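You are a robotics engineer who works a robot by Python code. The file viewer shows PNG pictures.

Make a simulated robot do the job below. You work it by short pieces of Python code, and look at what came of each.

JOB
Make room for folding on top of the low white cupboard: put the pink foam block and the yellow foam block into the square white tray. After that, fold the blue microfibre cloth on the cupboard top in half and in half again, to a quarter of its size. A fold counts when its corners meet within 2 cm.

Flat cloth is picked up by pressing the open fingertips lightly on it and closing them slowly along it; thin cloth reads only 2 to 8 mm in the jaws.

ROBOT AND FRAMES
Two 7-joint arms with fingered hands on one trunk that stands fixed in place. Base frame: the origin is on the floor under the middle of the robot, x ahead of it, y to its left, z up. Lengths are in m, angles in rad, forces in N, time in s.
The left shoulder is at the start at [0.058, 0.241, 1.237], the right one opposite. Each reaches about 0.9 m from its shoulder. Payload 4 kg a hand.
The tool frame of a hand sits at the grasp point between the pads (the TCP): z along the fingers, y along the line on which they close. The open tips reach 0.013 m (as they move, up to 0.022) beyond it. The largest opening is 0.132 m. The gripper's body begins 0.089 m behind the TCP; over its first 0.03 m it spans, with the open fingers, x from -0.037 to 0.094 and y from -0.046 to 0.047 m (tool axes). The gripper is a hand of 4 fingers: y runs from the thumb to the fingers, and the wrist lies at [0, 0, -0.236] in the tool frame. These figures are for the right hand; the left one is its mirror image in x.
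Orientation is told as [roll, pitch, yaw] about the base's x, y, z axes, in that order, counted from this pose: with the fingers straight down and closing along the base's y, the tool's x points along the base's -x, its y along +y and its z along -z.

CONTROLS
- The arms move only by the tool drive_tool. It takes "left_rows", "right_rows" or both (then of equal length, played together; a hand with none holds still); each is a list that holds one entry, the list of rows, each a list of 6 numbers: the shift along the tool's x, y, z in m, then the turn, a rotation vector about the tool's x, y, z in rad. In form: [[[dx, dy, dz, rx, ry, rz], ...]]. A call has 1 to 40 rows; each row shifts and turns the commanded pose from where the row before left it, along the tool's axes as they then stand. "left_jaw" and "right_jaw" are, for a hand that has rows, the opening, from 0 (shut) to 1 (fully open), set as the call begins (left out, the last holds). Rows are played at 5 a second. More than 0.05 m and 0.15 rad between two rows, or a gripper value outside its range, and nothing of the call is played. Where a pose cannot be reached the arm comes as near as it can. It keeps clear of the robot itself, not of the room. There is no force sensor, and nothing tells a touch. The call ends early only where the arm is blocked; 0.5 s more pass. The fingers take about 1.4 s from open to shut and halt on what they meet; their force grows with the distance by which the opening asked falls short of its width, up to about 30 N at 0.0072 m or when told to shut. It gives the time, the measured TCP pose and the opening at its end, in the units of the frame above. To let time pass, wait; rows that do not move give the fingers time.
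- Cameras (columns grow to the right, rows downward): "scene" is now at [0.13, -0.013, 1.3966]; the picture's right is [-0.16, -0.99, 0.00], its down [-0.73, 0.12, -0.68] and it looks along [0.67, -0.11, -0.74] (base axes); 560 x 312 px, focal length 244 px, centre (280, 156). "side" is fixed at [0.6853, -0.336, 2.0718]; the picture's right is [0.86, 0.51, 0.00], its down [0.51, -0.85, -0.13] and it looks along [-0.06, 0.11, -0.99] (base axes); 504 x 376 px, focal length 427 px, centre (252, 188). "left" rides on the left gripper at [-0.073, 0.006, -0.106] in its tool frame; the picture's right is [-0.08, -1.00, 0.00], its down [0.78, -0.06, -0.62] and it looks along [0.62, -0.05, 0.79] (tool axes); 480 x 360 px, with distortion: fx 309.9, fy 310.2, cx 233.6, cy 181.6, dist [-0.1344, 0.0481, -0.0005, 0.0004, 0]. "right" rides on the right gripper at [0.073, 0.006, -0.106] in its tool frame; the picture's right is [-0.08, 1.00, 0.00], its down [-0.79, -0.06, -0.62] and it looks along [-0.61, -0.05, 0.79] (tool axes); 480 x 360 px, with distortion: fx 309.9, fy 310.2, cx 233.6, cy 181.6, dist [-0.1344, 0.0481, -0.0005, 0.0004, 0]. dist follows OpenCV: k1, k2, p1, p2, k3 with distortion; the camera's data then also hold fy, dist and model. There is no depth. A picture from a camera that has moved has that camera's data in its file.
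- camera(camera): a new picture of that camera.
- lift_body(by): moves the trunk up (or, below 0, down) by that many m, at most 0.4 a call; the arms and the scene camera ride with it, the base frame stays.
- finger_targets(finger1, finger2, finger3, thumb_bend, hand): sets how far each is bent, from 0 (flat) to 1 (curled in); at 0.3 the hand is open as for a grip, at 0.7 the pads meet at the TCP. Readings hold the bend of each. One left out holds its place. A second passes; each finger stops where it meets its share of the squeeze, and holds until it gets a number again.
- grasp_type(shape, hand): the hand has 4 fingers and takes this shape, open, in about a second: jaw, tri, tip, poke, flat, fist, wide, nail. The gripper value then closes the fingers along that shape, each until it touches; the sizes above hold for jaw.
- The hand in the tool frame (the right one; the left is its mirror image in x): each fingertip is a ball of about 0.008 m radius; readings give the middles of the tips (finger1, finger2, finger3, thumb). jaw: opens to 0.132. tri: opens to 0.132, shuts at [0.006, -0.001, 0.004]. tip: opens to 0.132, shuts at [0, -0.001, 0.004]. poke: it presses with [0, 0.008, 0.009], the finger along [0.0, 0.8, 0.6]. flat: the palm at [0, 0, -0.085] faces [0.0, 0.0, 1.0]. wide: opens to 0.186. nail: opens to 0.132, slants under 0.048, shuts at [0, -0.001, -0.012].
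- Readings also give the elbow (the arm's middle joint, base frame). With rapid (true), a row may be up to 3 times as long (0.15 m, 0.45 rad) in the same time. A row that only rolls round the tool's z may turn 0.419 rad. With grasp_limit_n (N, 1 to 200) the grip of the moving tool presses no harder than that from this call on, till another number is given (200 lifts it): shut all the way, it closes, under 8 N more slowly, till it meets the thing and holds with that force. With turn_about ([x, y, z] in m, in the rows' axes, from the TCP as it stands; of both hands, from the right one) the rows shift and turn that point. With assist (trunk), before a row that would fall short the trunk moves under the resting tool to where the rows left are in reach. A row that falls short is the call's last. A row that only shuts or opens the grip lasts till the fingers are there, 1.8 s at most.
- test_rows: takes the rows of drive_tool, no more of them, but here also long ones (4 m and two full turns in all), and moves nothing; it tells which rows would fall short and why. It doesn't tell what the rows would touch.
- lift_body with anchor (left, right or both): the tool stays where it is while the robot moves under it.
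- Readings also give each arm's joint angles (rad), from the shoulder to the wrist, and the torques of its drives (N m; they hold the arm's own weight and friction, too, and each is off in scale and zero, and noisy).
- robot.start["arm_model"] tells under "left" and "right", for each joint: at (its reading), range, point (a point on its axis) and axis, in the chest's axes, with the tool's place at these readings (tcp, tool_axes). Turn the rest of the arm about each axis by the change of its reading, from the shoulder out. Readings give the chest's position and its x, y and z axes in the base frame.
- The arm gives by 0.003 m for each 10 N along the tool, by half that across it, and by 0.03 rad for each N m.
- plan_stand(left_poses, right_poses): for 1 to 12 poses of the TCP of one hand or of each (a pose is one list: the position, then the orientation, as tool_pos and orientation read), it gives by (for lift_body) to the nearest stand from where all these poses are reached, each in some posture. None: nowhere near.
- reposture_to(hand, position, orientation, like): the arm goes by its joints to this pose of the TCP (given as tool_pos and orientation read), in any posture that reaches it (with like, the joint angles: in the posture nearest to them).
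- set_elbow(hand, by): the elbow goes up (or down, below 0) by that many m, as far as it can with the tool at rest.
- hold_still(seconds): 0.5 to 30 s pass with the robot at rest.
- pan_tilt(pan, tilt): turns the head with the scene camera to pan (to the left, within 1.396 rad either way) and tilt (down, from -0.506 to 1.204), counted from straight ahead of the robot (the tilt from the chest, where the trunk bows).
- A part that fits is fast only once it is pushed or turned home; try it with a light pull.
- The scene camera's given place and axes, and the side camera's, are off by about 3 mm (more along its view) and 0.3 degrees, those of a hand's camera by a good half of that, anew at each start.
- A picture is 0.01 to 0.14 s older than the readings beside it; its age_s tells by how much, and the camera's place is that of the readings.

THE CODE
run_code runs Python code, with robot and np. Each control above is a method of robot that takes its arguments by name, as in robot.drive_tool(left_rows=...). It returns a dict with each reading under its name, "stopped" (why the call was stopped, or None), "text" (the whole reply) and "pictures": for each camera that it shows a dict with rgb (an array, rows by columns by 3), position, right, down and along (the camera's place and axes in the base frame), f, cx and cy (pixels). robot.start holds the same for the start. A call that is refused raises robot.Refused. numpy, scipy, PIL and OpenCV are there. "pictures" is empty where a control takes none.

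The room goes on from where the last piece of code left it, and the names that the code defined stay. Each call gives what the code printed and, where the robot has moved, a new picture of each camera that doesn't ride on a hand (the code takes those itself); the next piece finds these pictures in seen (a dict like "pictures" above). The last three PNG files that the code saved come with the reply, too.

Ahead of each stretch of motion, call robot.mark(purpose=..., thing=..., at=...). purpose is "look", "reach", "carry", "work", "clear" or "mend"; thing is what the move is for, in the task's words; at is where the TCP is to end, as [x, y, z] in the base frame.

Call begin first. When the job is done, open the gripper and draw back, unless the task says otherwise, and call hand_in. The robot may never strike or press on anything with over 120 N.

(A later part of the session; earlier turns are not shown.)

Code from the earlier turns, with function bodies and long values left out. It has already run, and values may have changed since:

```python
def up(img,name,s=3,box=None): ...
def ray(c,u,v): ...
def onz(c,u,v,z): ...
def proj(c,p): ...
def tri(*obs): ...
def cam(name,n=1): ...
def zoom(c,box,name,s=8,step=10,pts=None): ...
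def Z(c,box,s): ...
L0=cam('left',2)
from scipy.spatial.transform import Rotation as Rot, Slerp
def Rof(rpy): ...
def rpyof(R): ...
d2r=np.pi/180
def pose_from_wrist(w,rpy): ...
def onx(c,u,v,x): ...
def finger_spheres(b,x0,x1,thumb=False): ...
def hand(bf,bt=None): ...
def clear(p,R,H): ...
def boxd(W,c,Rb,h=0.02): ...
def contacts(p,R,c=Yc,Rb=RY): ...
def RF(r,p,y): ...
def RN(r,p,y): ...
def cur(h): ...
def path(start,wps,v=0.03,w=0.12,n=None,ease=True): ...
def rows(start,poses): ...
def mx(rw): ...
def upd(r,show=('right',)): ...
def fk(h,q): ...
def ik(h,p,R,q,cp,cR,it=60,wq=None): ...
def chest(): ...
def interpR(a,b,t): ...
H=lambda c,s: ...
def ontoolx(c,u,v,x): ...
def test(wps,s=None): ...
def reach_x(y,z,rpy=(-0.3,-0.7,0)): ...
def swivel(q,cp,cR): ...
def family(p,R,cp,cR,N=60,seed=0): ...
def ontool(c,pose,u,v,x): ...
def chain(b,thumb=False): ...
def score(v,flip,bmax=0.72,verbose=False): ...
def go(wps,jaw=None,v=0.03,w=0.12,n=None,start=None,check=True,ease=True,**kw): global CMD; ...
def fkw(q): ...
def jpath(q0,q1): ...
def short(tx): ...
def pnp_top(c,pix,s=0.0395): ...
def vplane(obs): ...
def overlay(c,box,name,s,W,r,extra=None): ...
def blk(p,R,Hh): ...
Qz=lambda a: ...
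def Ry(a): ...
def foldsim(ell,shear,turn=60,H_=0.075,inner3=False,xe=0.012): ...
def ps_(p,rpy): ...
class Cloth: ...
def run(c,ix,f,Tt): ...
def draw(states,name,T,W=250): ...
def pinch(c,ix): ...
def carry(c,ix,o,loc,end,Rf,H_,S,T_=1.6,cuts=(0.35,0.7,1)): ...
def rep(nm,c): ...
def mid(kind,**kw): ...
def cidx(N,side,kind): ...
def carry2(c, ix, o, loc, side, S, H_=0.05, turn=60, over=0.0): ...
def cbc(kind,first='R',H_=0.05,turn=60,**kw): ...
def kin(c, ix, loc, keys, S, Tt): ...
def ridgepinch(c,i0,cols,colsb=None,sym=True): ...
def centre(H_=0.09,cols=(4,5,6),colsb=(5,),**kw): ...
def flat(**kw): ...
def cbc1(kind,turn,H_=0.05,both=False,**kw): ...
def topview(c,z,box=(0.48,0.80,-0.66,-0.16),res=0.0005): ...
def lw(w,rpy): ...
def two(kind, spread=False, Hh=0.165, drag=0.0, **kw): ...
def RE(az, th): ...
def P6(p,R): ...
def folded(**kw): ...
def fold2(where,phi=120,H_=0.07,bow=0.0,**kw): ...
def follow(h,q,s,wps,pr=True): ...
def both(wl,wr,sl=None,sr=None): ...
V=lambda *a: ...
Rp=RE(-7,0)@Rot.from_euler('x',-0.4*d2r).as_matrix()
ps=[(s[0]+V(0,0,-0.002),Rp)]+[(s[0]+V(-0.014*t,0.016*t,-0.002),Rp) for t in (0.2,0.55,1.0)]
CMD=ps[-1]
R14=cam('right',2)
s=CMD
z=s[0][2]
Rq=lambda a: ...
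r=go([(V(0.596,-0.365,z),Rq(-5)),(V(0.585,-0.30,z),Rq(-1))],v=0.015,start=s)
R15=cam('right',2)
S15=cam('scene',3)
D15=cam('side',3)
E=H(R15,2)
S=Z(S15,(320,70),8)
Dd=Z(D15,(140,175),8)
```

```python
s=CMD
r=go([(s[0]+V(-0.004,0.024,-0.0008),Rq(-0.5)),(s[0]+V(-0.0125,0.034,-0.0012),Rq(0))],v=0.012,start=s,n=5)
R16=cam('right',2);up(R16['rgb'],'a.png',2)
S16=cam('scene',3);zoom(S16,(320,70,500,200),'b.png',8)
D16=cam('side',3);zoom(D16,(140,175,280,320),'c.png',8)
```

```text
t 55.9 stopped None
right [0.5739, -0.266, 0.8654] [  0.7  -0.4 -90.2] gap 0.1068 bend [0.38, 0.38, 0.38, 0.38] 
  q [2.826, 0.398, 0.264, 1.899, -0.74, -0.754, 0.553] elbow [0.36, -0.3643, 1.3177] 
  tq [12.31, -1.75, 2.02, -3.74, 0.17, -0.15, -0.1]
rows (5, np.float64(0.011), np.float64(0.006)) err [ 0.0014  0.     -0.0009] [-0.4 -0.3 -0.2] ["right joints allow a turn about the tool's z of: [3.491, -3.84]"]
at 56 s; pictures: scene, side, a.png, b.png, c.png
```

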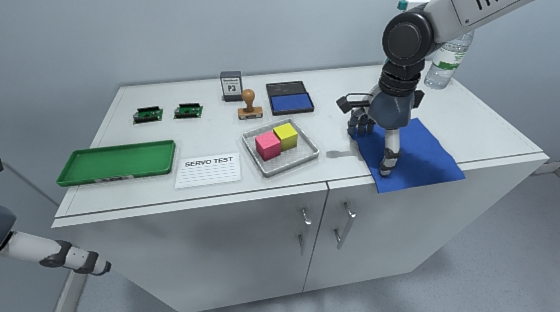

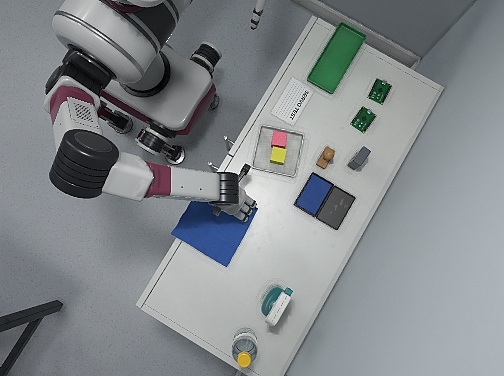

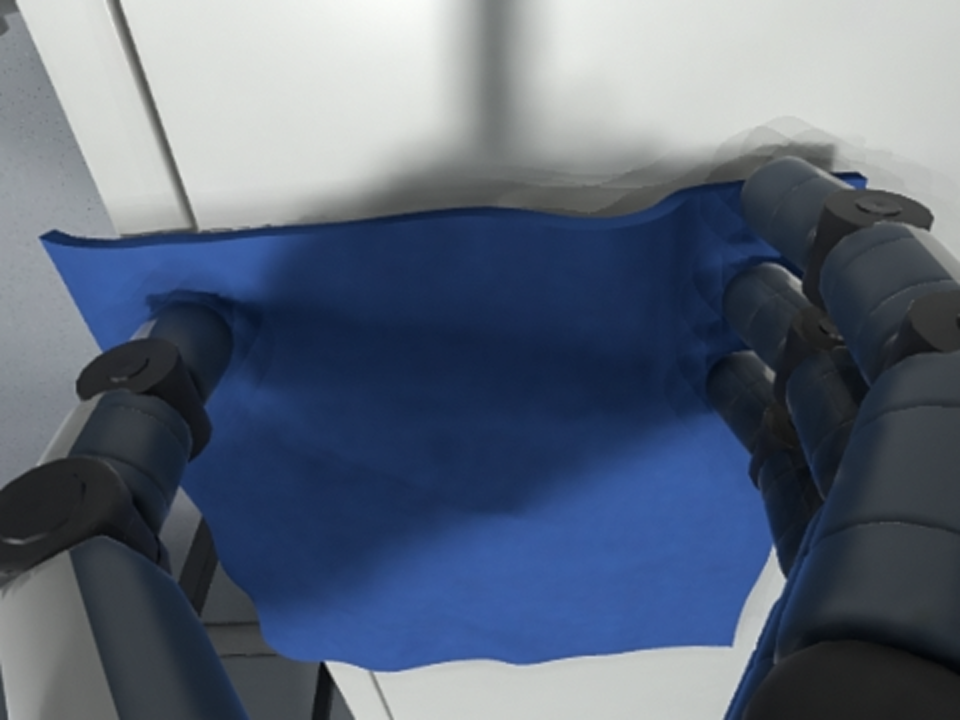

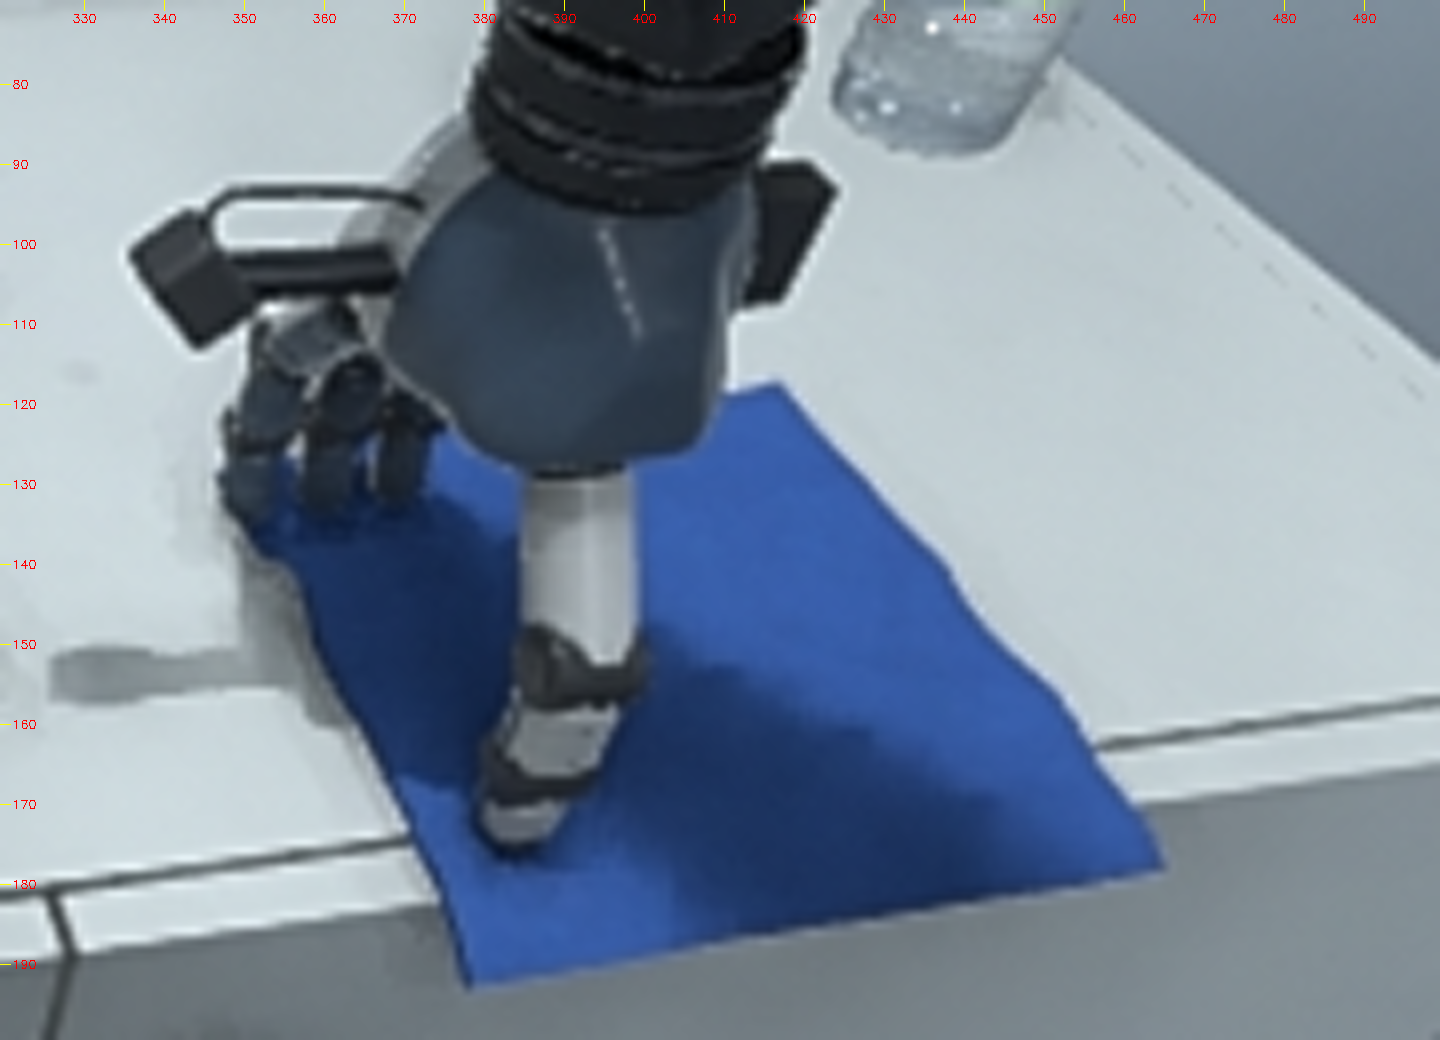

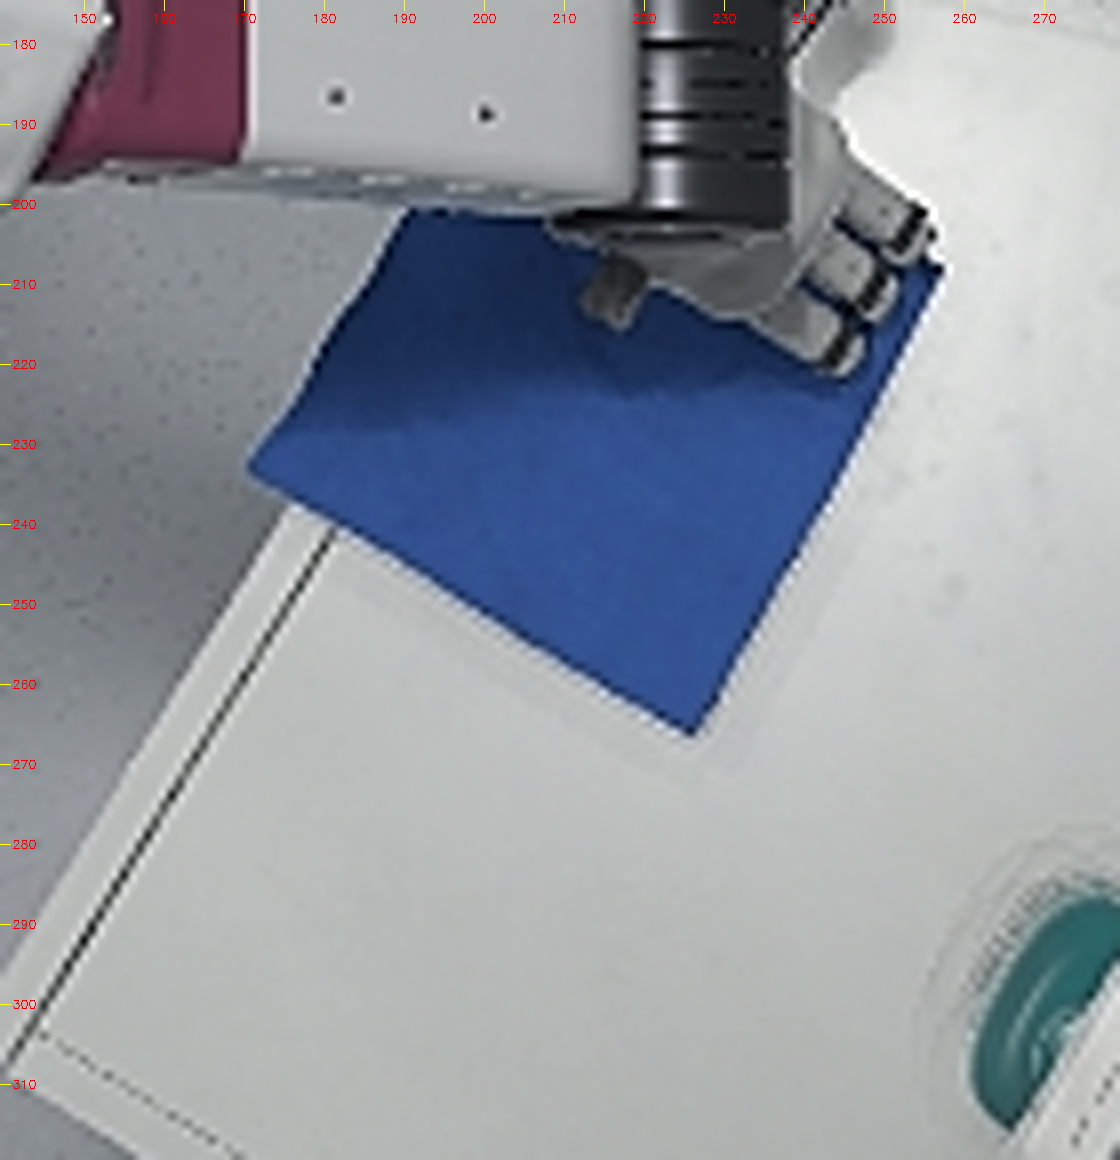

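```python
E=H(R16,2);S=Z(S16,(320,70),8);Dd=Z(D16,(140,175),8)
print('NL',tri(E(39,237),S(467,992)),'NR',tri(E(272,651),S(1167,869),Dd(245,466)),'FR',tri(E(733,646),S(779,380),Dd(693,738)),'FL',tri(E(866,178),S(220,470),Dd(947,270)))
print('edge at door',tri(E(120,240),S(443,902)),'NRside',tri(E(328,661),S(1138,805),Dd(290,503)))
```

```text
NL (array([ 0.4756, -0.2451,  0.8433]), [0.0011, 0.0011]) NR (array([ 0.477 , -0.4315,  0.85  ]), [0.0031, 0.0023, 0.0039]) FR (array([ 0.6625, -0.4292,  0.8605]), [0.0029, 0.0018, 0.0037]) FL (array([ 0.6538, -0.2433,  0.8582]), [0.0029, 0.0012, 0.0023])
edge at door (array([ 0.4984, -0.2468,  0.8484]), [0.0003, 0.0003]) NRside (array([ 0.498 , -0.4358,  0.8519]), [0.0054, 0.0021, 0.0041])
at 56 s; pictures: none, as the robot has not moved
```

```python
XF=0.497
def room(h,p,R,b):
    Hh=hand(b).copy()
    if h=='left': Hh[:,0]*=-1
    W=Hh[:,:3]@R.T+p;r=Hh[:,3]
    d=np.hypot(np.maximum(0,XF-W[:,0]),np.maximum(0,W[:,2]-0.855))-r
    hd=min((np.sqrt((W[:,0]-0.46)**2+(W[:,1]-y)**2+np.maximum(0,W[:,2]-0.805)**2)-r-0.007).min() for y in (-0.196,-0.104))
    bl=(np.linalg.norm(W-V(0.62,-0.07,0.87),axis=1)-r-0.085).min()
    return d.min(),hd,bl
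def tcp_for_thumb(T,R): return np.array(T)-R@V(0,-0.0095,0.004)
RLg=RE(-55,62);RRg=RE(30,62)
gL=(tcp_for_thumb([0.4858,-0.259,0.848],RLg),RLg);gR=(tcp_for_thumb([0.4858,-0.418,0.848],RRg),RRg)
print(gL[0],gR[0],room('left',*gL,0.58),room('left',*gL,0.7),room('right',*gR,0.58),room('right',*gR,0.7))
preL=(gL[0]+V(-0.032,0.022,0.0),RLg);preR=(gR[0]+V(-0.038,-0.012,0),RRg)
def smooth(start,wps,n,v=0.03,w=0.12): return path(start,wps,v,w,n)
sL=cur('left');sR=CMD
WL=[(V(0.45,0.24,0.96),RE(70,0)),(V(0.485,0.10,0.965),RE(0,15)),(V(0.475,-0.08,0.935),RE(-40,45)),(preL[0]+V(0.002,0.03,0.03),RLg),preL]
WR=[(sR[0]+V(0,0,0.03),sR[1]),(V(0.53,-0.36,0.95),RE(20,30)),(V(0.462,-0.425,0.915),RE(30,56)),preR]
n=29
PL=smooth(sL,WL,n,0.033,0.13);PR=smooth(sR,WR,22);PR+=[PR[-1]]*(n-22)
print(mx(rows(sL,PL)),mx(rows(sR,PR)))
print('L',np.min([room('left',p,R,0.58) for p,R in PL],0).round(3),'R',np.min([room('right',p,R,0.38) for p,R in PR[2:]],0).round(3))
print(both(PL,PR,sL,sR))
```

```text
[ 0.48633239 -0.25976033  0.85826589] [ 0.48660384 -0.41753591  0.85826589] (np.float64(0.008011799128733295), np.float64(0.01323754650316733), np.float64(0.09073253665117838)) (np.float64(-1.788868775475655e-05), np.float64(0.01849821890325016), np.float64(0.09073253665117838)) (np.float64(0.01046518737398134), np.float64(0.1943077216532256), np.float64(0.2514543877556081)) (np.float64(-1.788868775475655e-05), np.float64(0.1920574354022967), np.float64(0.2587338225970532))
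(29, np.float64(0.031), np.float64(0.117)) (29, np.float64(0.019), np.float64(0.072))
L [0.021 0.018 0.046] R [0.031 0.11  0.082]
every row is in reach
left fingertips at the last pose, as now bent (base frame): [[0.458, -0.283, 0.922], [0.477, -0.27, 0.922], [0.496, -0.256, 0.922], [0.437, -0.211, 0.79]]
right fingertips at the last pose, as now bent (base frame): [[0.466, -0.393, 0.909], [0.478, -0.413, 0.909], [0.489, -0.433, 0.909], [0.427, -0.442, 0.801]]
at 56 s; pictures: scene, side
```

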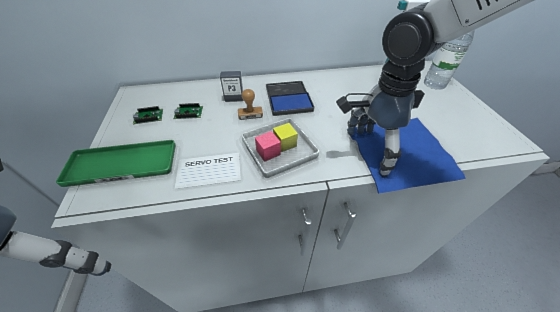

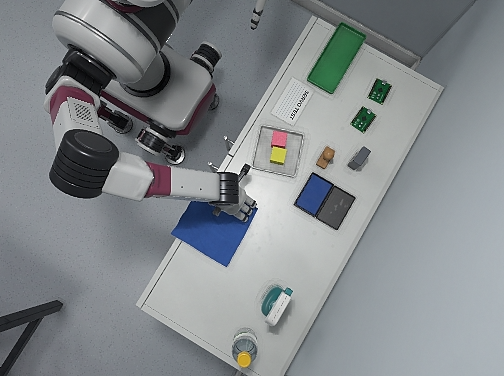

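```python
gL=(gL[0]+V(0,0,0.002),RLg);gR=(gR[0]+V(0,0,0.002),RRg)
robot.mark(purpose='reach',thing='blue microfibre cloth',at=list(map(float,gR[0])))
r=upd(robot.drive_tool(left_rows=[rows(sL,PL)],right_rows=[rows(sR,PR)],left_jaw=0.32),('left','right'))
CL=PL[-1];CMD=PR[-1];print(cur('left')[0]-CL[0],cur('right')[0]-CMD[0])
L17=cam('left',2);R17=cam('right',2);up(np.hstack([L17['rgb'],R17['rgb']]),'a.png',2)
S17=cam('scene',3);zoom(S17,(300,90,540,260),'b.png',6)
D17=cam('side',3);zoom(D17,(120,140,280,300),'c.png',7)
```

```text
t 62.2 stopped None
left [0.4543, -0.2359, 0.8591] [ 6.190e+01  1.000e-01 -1.449e+02] gap 0.0423 bend [0.57, 0.57, 0.57, 0.57] 
  q [2.03, -0.087, 1.14, 2.101, 0.215, 1.096, -1.311] elbow [0.4778, 0.1802, 1.1068] 
  tq [12.03, 0.04, 5.68, -0.69, -0.57, 0.11, 0.34]
right [0.449, -0.4283, 0.8575] [ 62.3  -0.5 -60.4] gap 0.1053 bend [0.38, 0.38, 0.38, 0.38] 
  q [2.461, 2.372, 0.97, 2.258, -1.29, -0.764, -0.82] elbow [-0.0472, -0.4959, 0.9504] 
  tq [-0.8, -5.22, 5.06, 1.86, 0.53, 0.67, -0.09]
[-3.23876113e-05  1.86032831e-03  8.34111617e-04] [ 0.00039616  0.00123591 -0.00076589]
at 62 s; pictures: scene, side, a.png, b.png, c.png
```

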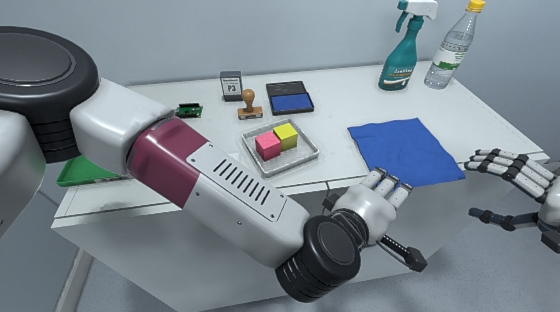

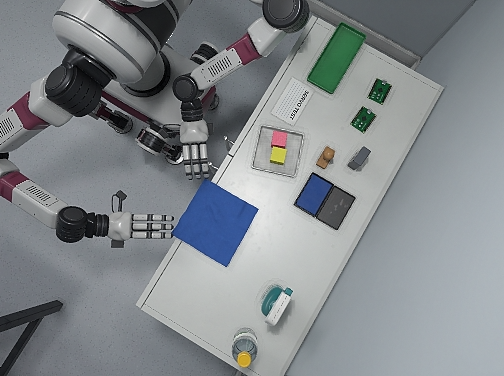

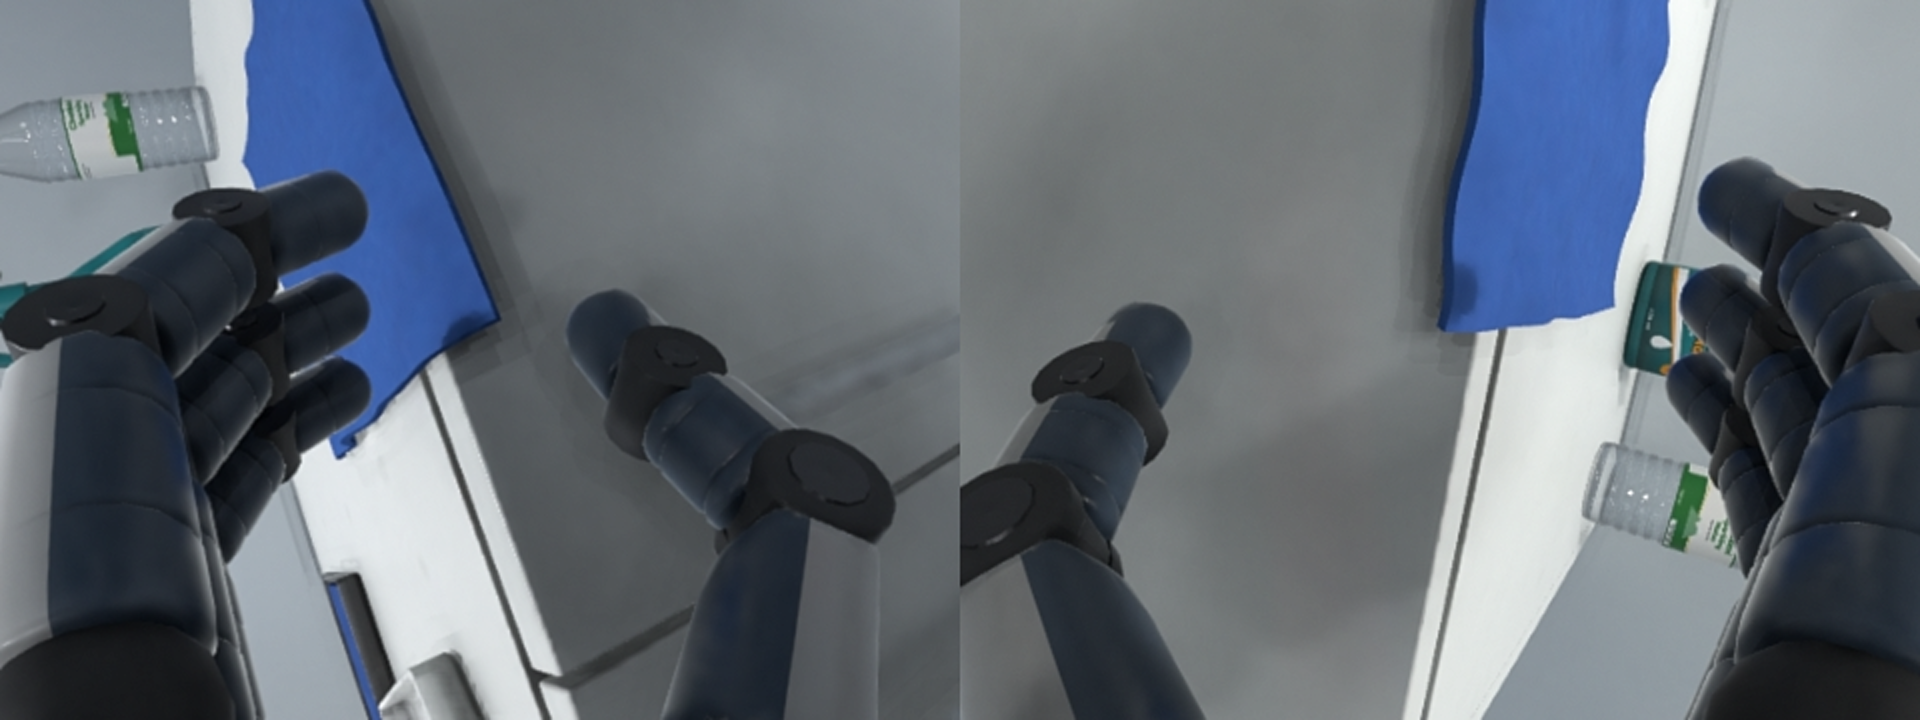

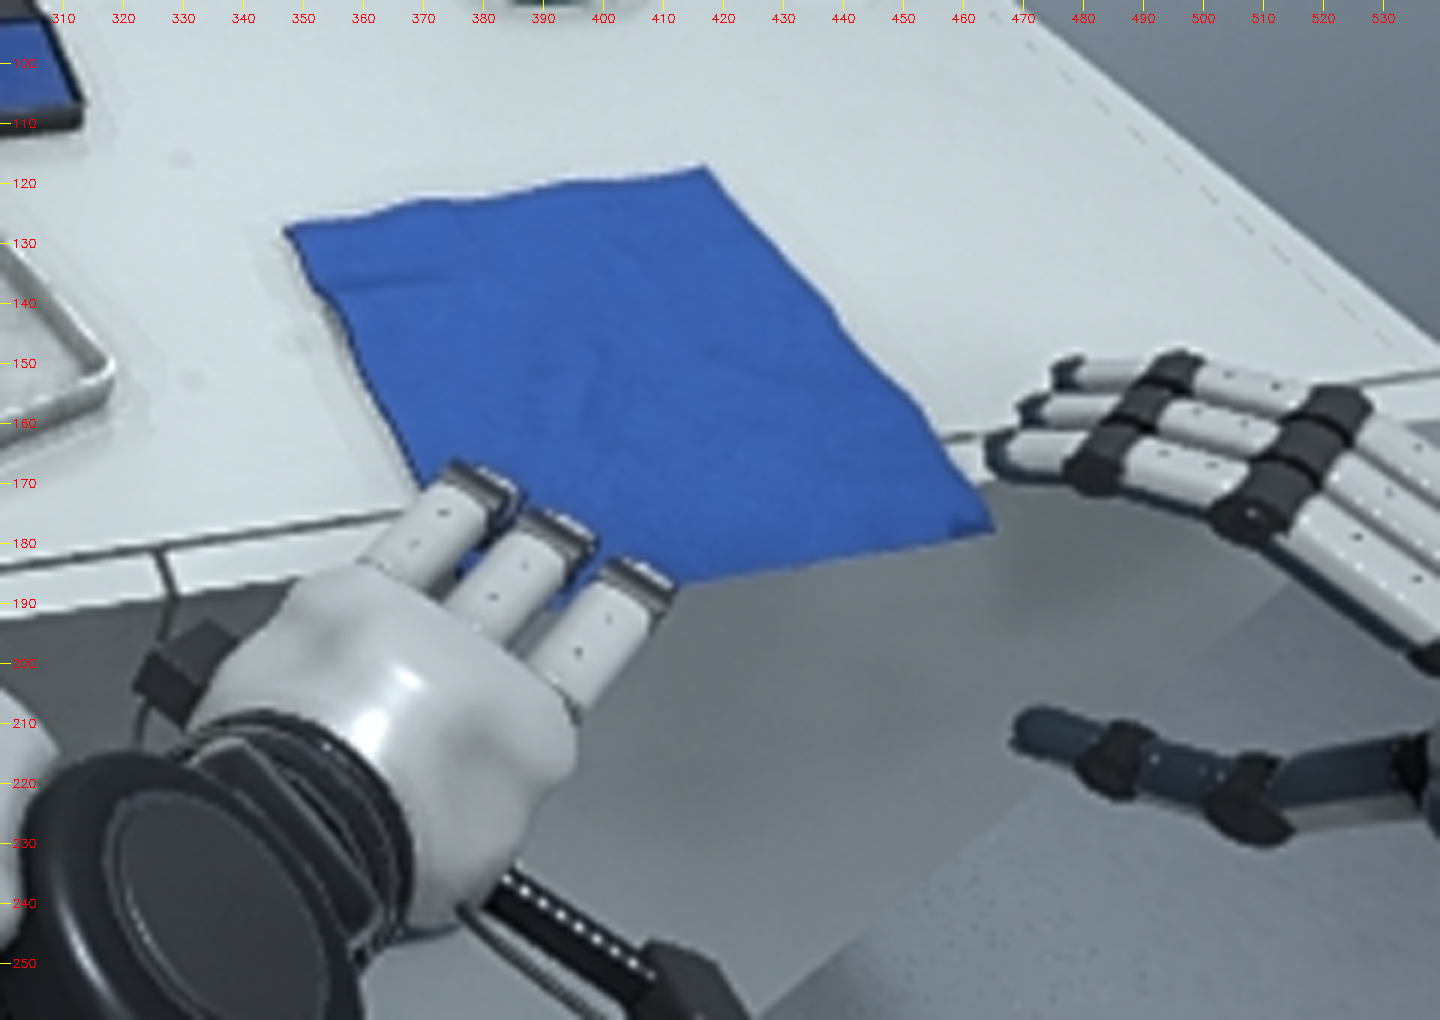

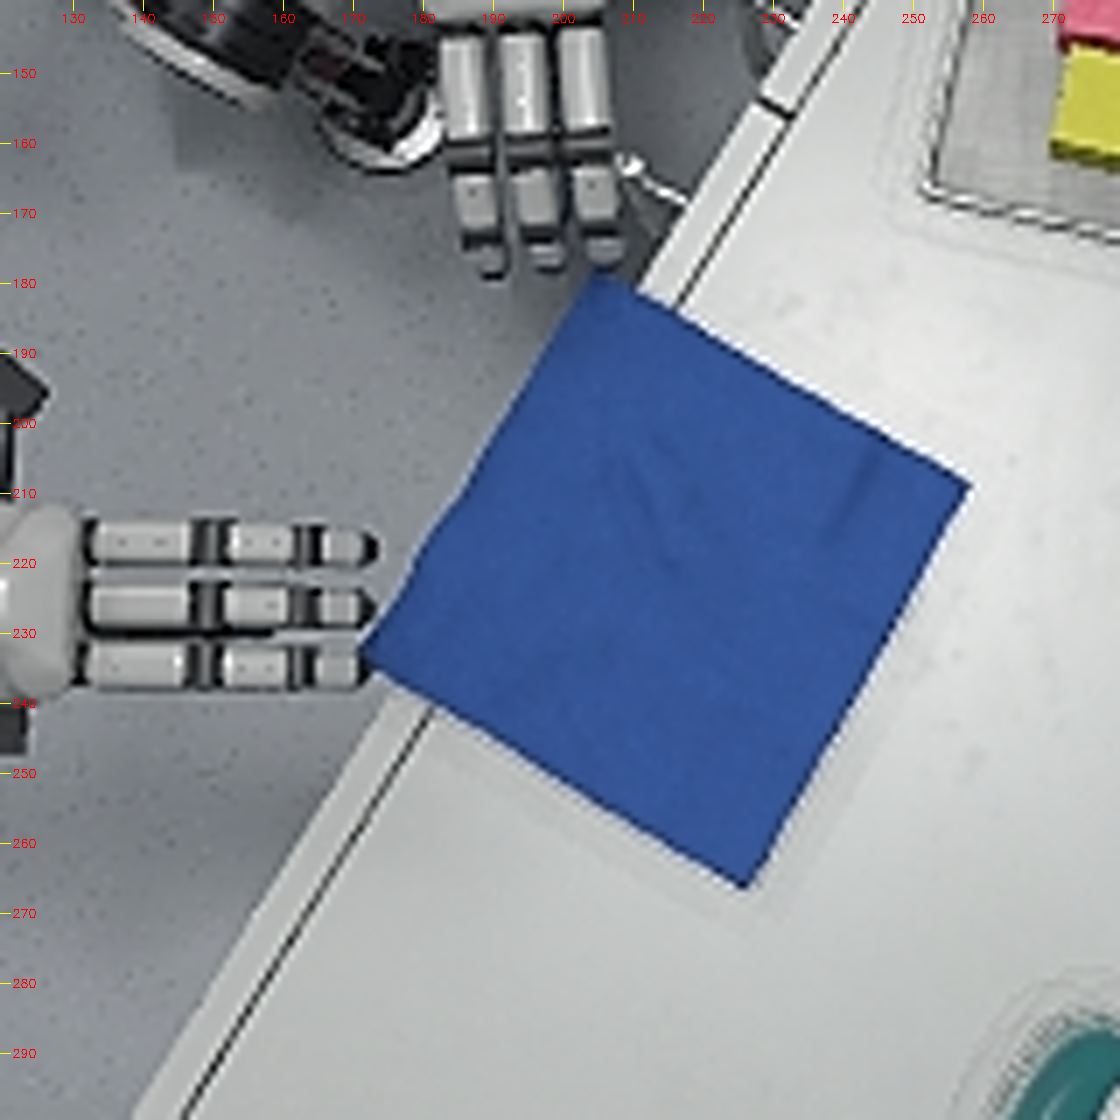

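```python
El=H(L17,2);Er=lambda x,y:H(R17,2)(x-960,y);Dd=Z(D17,(120,140),7);S=Z(S17,(300,90),6);E16=H(R16,2)
print('NL',tri(El(497,319),E16(39,237),Dd(594,271)),tri(El(497,319),E16(39,237)))
print('NR',tri(Er(1446,332),Dd(357,651),S(996,531)),tri(Er(1446,332),E16(272,651)))
print('door gap front',tri(El(558,678),H(L0,2)(757,97),Dd(757,98),S(177,597)), 'back',tri(El(533,672),H(L0,2)(769,63),Dd(795,118),S(160,548)))
for z in (0.851,0.853,0.855):
    print(z,[onz(*a,z).round(4) for a in (El(446,358),El(555,672),Er(1478,335),Er(1404,719))],[onz(*a,z).round(4) for a in (El(424,372),Er(1502,330),Er(1424,719))])
print('FL',tri(El(337,459),Dd(973,487),S(283,230)),'FR',tri(El(243,160),Er(1614,306),Dd(746,891),S(706,165)))
```

```text
NL (array([ 0.4738, -0.2459,  0.8413]), [0.0032, 0.0011, 0.0021]) (array([ 0.4745, -0.2447,  0.8417]), [0.0021, 0.0021])
NR (array([ 0.4758, -0.4314,  0.8497]), [0.0025, 0.0023, 0.0032]) (array([ 0.4786, -0.4347,  0.849 ]), [0.0006, 0.0006])
door gap front (array([ 0.4969, -0.1513,  0.8487]), [0.0014, 0.0024, 0.0022, 0.0007]) back (array([ 0.515 , -0.1509,  0.8492]), [0.001, 0.0016, 0.0022, 0.0019])
0.851 [array([ 0.4898, -0.2402,  0.851 ]), array([ 0.4932, -0.1557,  0.851 ]), array([ 0.4955, -0.4358,  0.851 ]), array([ 0.4961, -0.5691,  0.851 ])] [array([ 0.509 , -0.2424,  0.851 ]), array([ 0.516 , -0.4357,  0.851 ]), array([ 0.5177, -0.5855,  0.851 ])]
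0.853 [array([ 0.4851, -0.239 ,  0.853 ]), array([ 0.4884, -0.1572,  0.853 ]), array([ 0.4901, -0.435 ,  0.853 ]), array([ 0.4906, -0.5638,  0.853 ])] [array([ 0.5036, -0.2412,  0.853 ]), array([ 0.5098, -0.4349,  0.853 ]), array([ 0.5114, -0.5796,  0.853 ])]
0.855 [array([ 0.4803, -0.2379,  0.855 ]), array([ 0.4835, -0.1588,  0.855 ]), array([ 0.4846, -0.4342,  0.855 ]), array([ 0.4851, -0.5584,  0.855 ])] [array([ 0.4983, -0.24  ,  0.855 ]), array([ 0.5037, -0.434 ,  0.855 ]), array([ 0.5052, -0.5738,  0.855 ])]
FL (array([ 0.6554, -0.2444,  0.8561]), [0.0005, 0.0016, 0.0011]) FR (array([ 0.6615, -0.4294,  0.8592]), [0.0025, 0.0018, 0.003, 0.0019])
at 62 s; pictures: none, as the robot has not moved
```

```python
gL=(V(0.4858,-0.260,0.860),RLg);gR=(V(0.4862,-0.419,0.860),RRg)
sL=CL;sR=CMD
PL=path(sL,[(gL[0]+V(-0.014,0.010,-0.0045),RLg),(gL[0]+V(0,0,-0.004),RLg)],n=7)
PR=path(sR,[(gR[0]+V(0,0,-0.001),RRg)],n=7)
print(np.min([room('left',p,R,0.57) for p,R in PL],0).round(3))
r=upd(robot.drive_tool(left_rows=[rows(sL,PL)],right_rows=[rows(sR,PR)],right_jaw=0.32),('left','right'))
CL=PL[-1];CMD=PR[-1];print(cur('left')[0]-CL[0],cur('right')[0]-CMD[0])
L18=cam('left',2);R18=cam('right',2);up(np.hstack([L18['rgb'],R18['rgb']]),'a.png',2)
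D18=cam('side',3);zoom(D18,(140,150,240,260),'c.png',9)
```

```text
[0.009 0.011 0.091]
t 64.1 stopped None
left [0.4869, -0.26, 0.8575] [ 6.190e+01  1.000e-01 -1.449e+02] gap 0.0423 bend [0.57, 0.57, 0.57, 0.57] 
  q [2.037, -0.115, 1.138, 1.963, 0.239, 0.981, -1.332] elbow [0.4742, 0.1727, 1.1107] 
  tq [12.16, -0.15, 5.47, -1.69, -0.63, 0.11, 0.31]
right [0.487, -0.4194, 0.8582] [ 62.3  -0.5 -60.4] gap 0.0442 bend [0.57, 0.57, 0.57, 0.56] 
  q [2.489, 2.232, 0.899, 2.232, -1.354, -0.661, -0.709] elbow [-0.014, -0.5267, 0.965] 
  tq [0.51, -6.15, 5.73, 1.81, 0.42, 0.84, -0.1]
[0.0011 0.     0.0015] [ 0.0008 -0.0004 -0.0008]
at 64 s; pictures: scene, side, a.png, c.png
```

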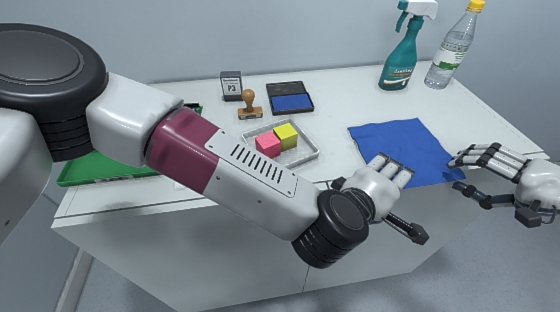

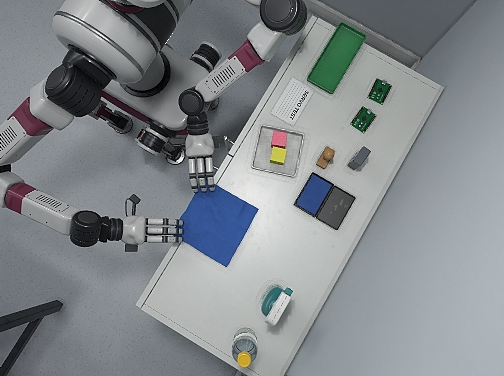

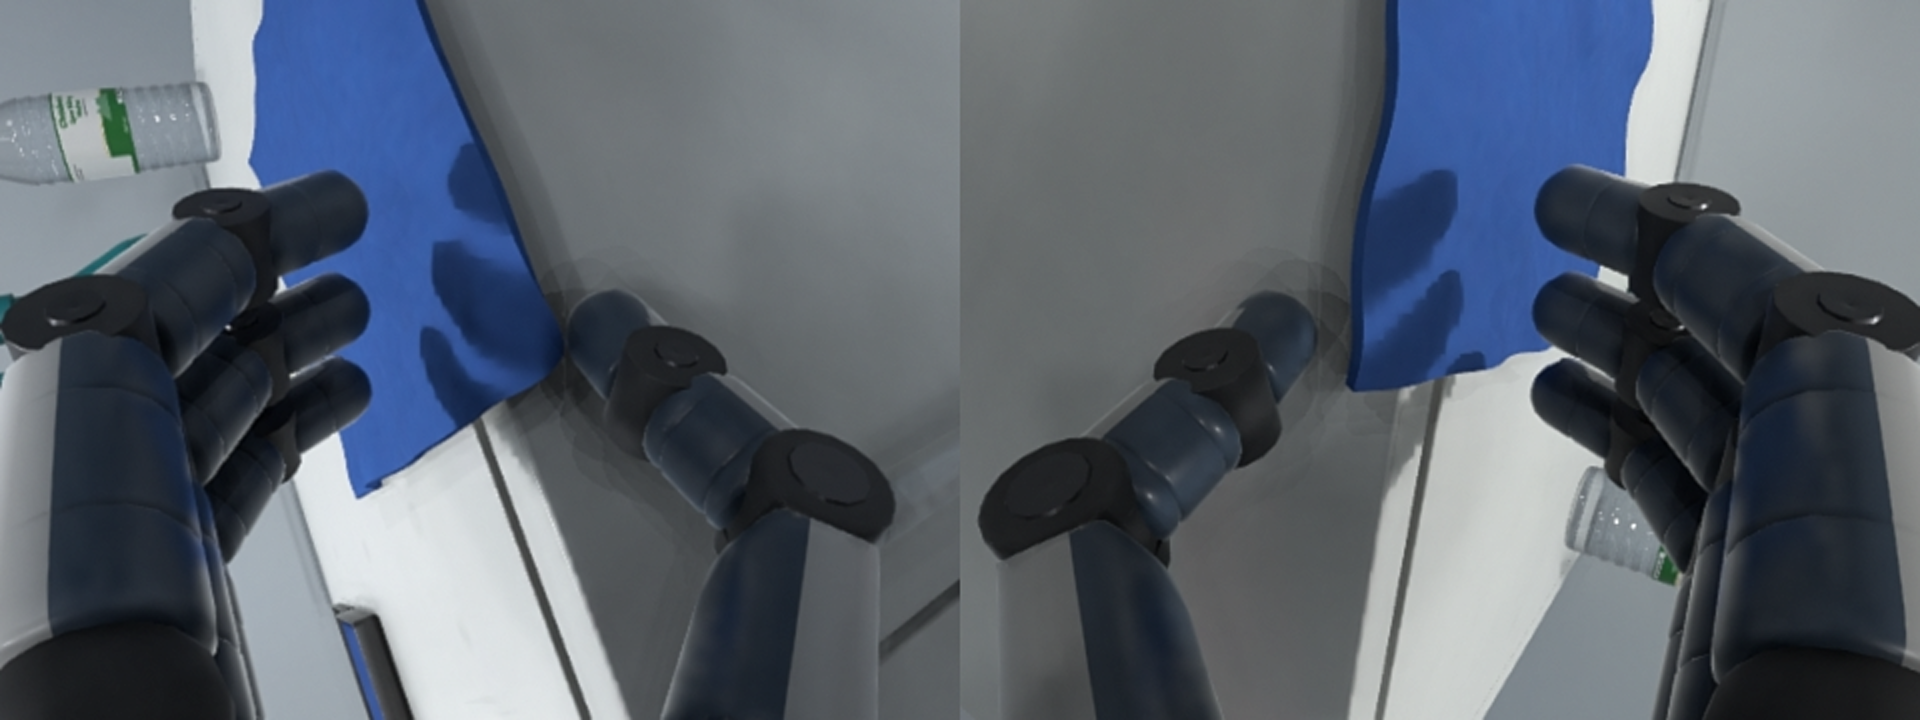

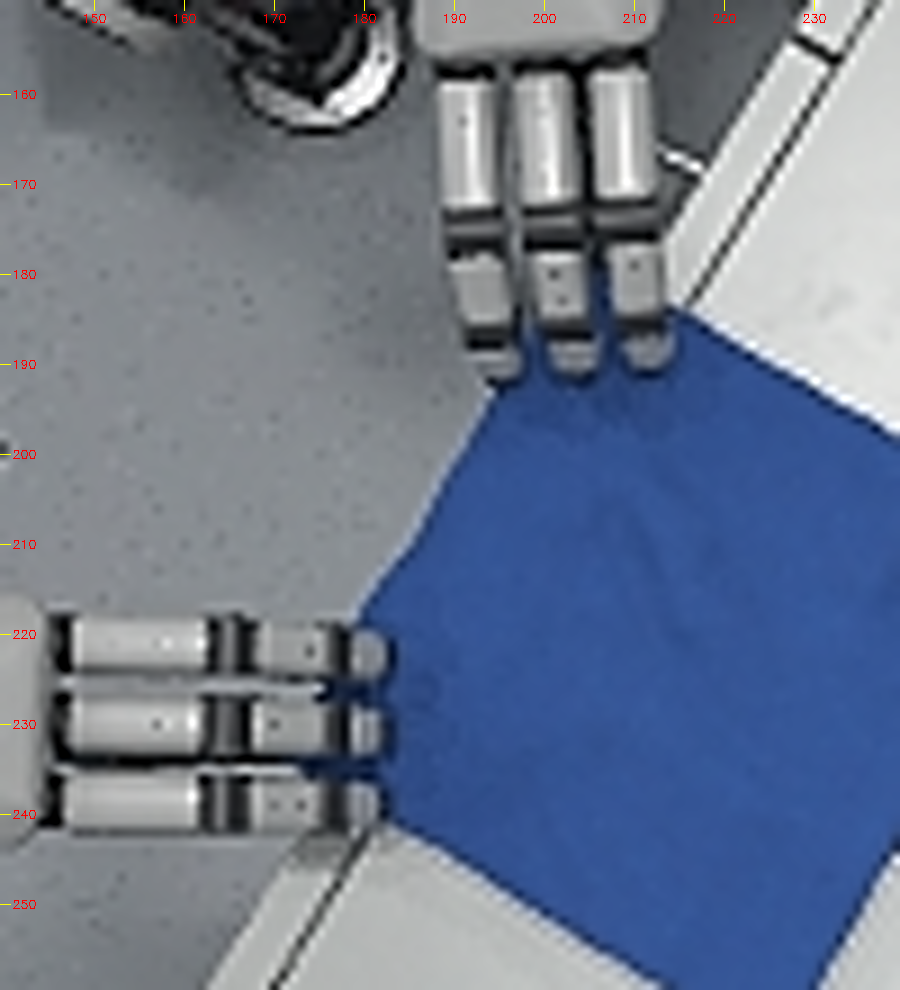

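```python
z6=[0.]*6
PL=[(CL[0]+V(0.0002,-0.0005,0.001),RLg),(CL[0]+V(0.0003,-0.001,0.002),RLg),(CL[0]+V(0.0003,-0.001,0.002),RLg),(CL[0]+V(0.0003,-0.001,0.002),RLg)]
robot.mark(purpose='reach',thing='blue microfibre cloth',at=list(map(float,gR[0])))
r=upd(robot.drive_tool(left_rows=[rows(CL,PL)],right_rows=[[z6]*4],left_jaw=0,right_jaw=0,grasp_limit_n=15),('left','right'))
CL=PL[-1];print(r['left_fingertips'],r['right_fingertips'])
L19=cam('left',2);R19=cam('right',2);up(np.hstack([L19['rgb'],R19['rgb']]),'a.png',2)
GL0,GR0=CL,CMD;M0=(GL0[0]+GR0[0])/2
def pair(m,psi,pit=0,dl=0,dr=0,slack=0.0):
    Q=Qz(psi)@Ry(pit);out=[]
    for G,sg,d in ((GL0,1,dl),(GR0,-1,dr)):
        o=G[0]-M0;o=V(o[0],o[1]-sg*slack/2,0)
        out.append((V(*m)+Qz(psi)@o,Q@G[1]@Rot.from_euler('x',d*d2r).as_matrix()))
    return out
psi=-22;ex=Qz(psi)@V(1,0,0);Mf=V(0.518,-0.335,0)
keys=[pair(M0+V(0.005,0,0.05),-3),pair(V(0.505,-0.335,0.98),-15,8),pair(Mf-0.025*ex+V(0,0,1.045),psi,12),pair(Mf+0.04*ex+V(0,0,0.99),psi,12),pair(Mf+0.10*ex+V(0,0,0.945),psi,8),pair(Mf+0.04*ex+V(0,0,0.91),psi,8),pair(Mf+V(0,0,0.887),psi,8)]
for k in keys: print(k[0][0].round(3),(k[0][0]-0.236*k[0][1][:,2]).round(3),k[1][0].round(3),np.round(room('left',*k[0],0.7),3),np.round(room('right',*k[1],0.7),3))
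print(both([k[0] for k in keys],[k[1] for k in keys],CL,CMD))
```

```text
t 65.4 stopped None
left [0.4864, -0.2608, 0.8586] [ 6.190e+01  1.000e-01 -1.449e+02] gap 0.0122 bend [0.66, 0.66, 0.66, 0.66] 
  q [2.042, -0.117, 1.141, 1.963, 0.246, 0.981, -1.332] elbow [0.4754, 0.1702, 1.1104] 
  tq [12.6, -0.22, 5.28, -1.13, -0.67, 0.04, 0.31]
right [0.4869, -0.4194, 0.8582] [ 62.3  -0.5 -60.4] gap 0.0194 bend [0.66, 0.65, 0.65, 0.63] 
  q [2.489, 2.232, 0.899, 2.234, -1.353, -0.661, -0.709] elbow [-0.014, -0.5267, 0.965] 
  tq [0.31, -6.24, 5.77, 1.92, 0.4, 0.76, -0.07]
[[-0.023, 0.014, 0.0044], [-0.0004, 0.0141, 0.0058], [0.0225, 0.0142, 0.0052], [-0.0008, -0.017, 0.0033]] [[0.0229, 0.0137, 0.0049], [0.0001, 0.0161, 0.0052], [-0.0234, 0.016, 0.0053], [0.0005, -0.0196, 0.0028]]
[ 0.495 -0.261  0.909] [ 0.385 -0.084  1.019] [ 0.487 -0.419  0.909] [0.027 0.066 0.092] [0.034 0.213 0.262]
[ 0.525 -0.259  0.98 ] [ 0.47  -0.067  1.106] [ 0.485 -0.411  0.98 ] [0.097 0.147 0.09 ] [0.105 0.249 0.27 ]
[ 0.524 -0.252  1.045] [ 0.501 -0.059  1.178] [ 0.465 -0.399  1.045] [0.164 0.214 0.136] [0.174 0.288 0.292]
[ 0.585 -0.277  0.99 ] [ 0.562 -0.083  1.123] [ 0.526 -0.423  0.99 ] [0.109 0.186 0.082] [0.11  0.271 0.271]
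[ 0.64  -0.299  0.945] [ 0.609 -0.102  1.071] [ 0.581 -0.446  0.945] [0.062 0.193 0.055] [0.063 0.261 0.27 ]
[ 0.585 -0.277  0.91 ] [ 0.553 -0.08   1.036] [ 0.526 -0.423  0.91 ] [0.027 0.124 0.019] [0.028 0.221 0.251]
[ 0.548 -0.262  0.887] [ 0.516 -0.065  1.013] [ 0.488 -0.408  0.887] [0.004 0.08  0.013] [0.016 0.196 0.247]
every row is in reach
left fingertips at the last pose, as now bent (base frame): [[0.525, -0.266, 0.885], [0.551, -0.272, 0.892], [0.571, -0.261, 0.884], [0.547, -0.261, 0.879]]
right fingertips at the last pose, as now bent (base frame): [[0.492, -0.384, 0.885], [0.499, -0.407, 0.888], [0.498, -0.43, 0.884], [0.487, -0.408, 0.873]]
at 67 s; pictures: scene, side, a.png
```

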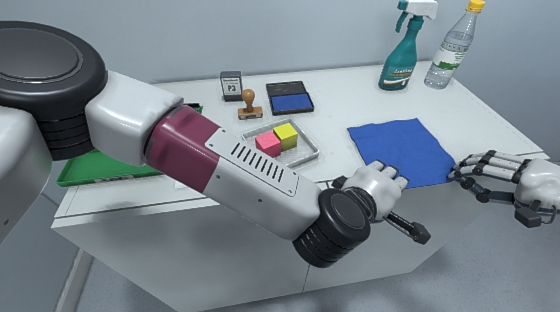

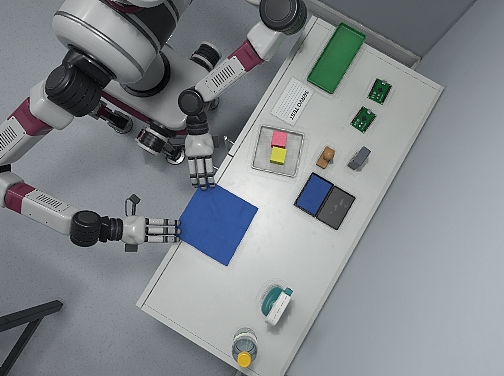

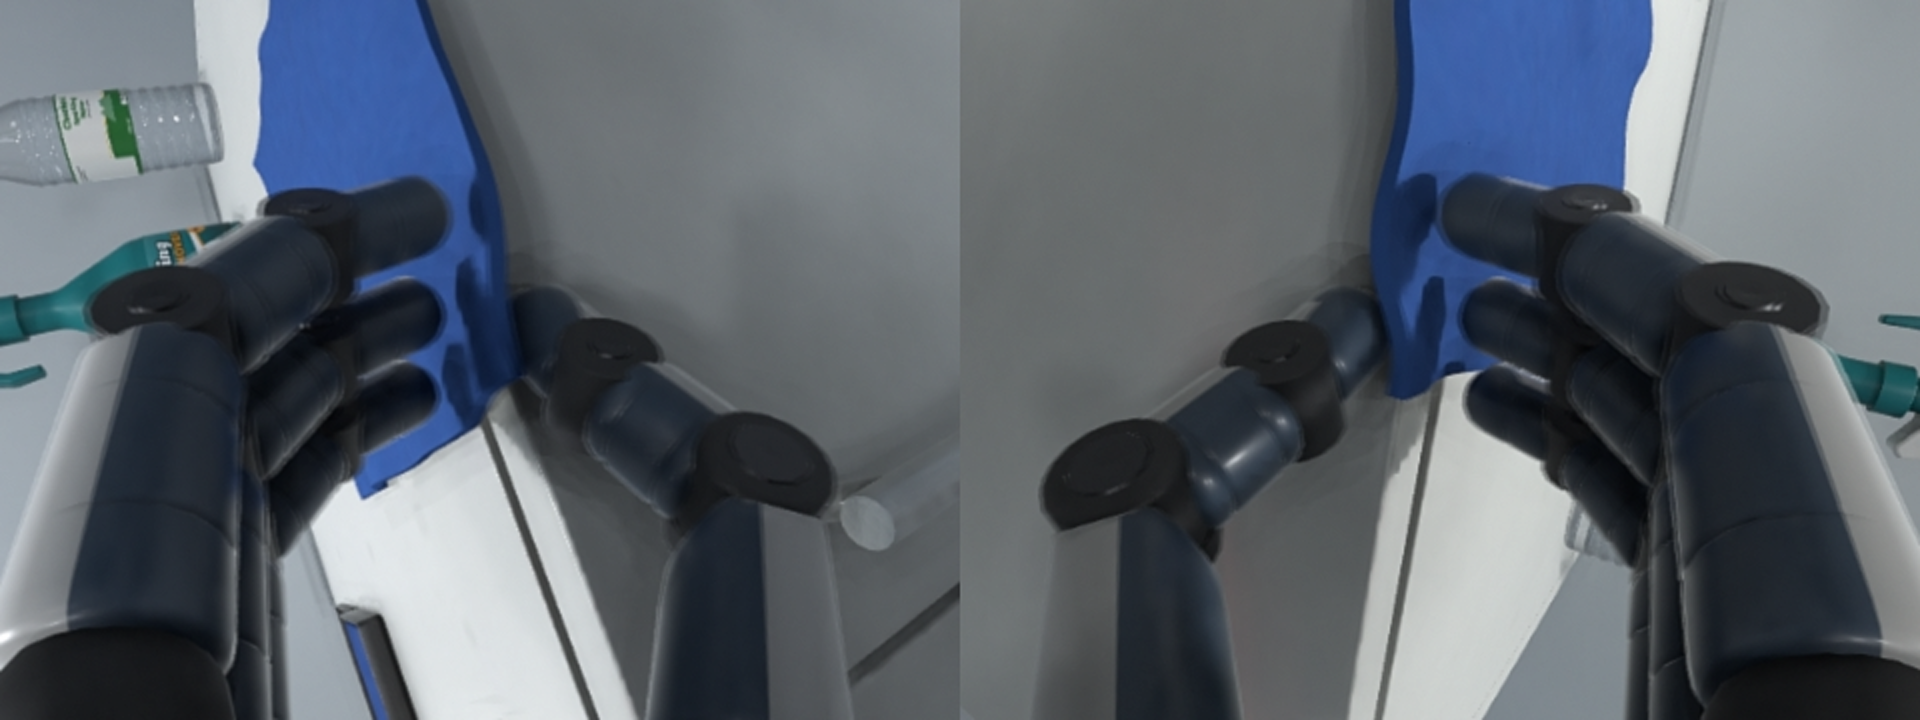

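```python
L19=cam('left',2);R19=cam('right',2);up(np.hstack([L19['rgb'],R19['rgb']]),'a.png',2)
zoom(L19,(170,100,330,240),'b.png',6);zoom(R19,(150,100,310,240),'c.png',6)
```

```text
at 67 s; pictures: a.png, b.png, c.png
```

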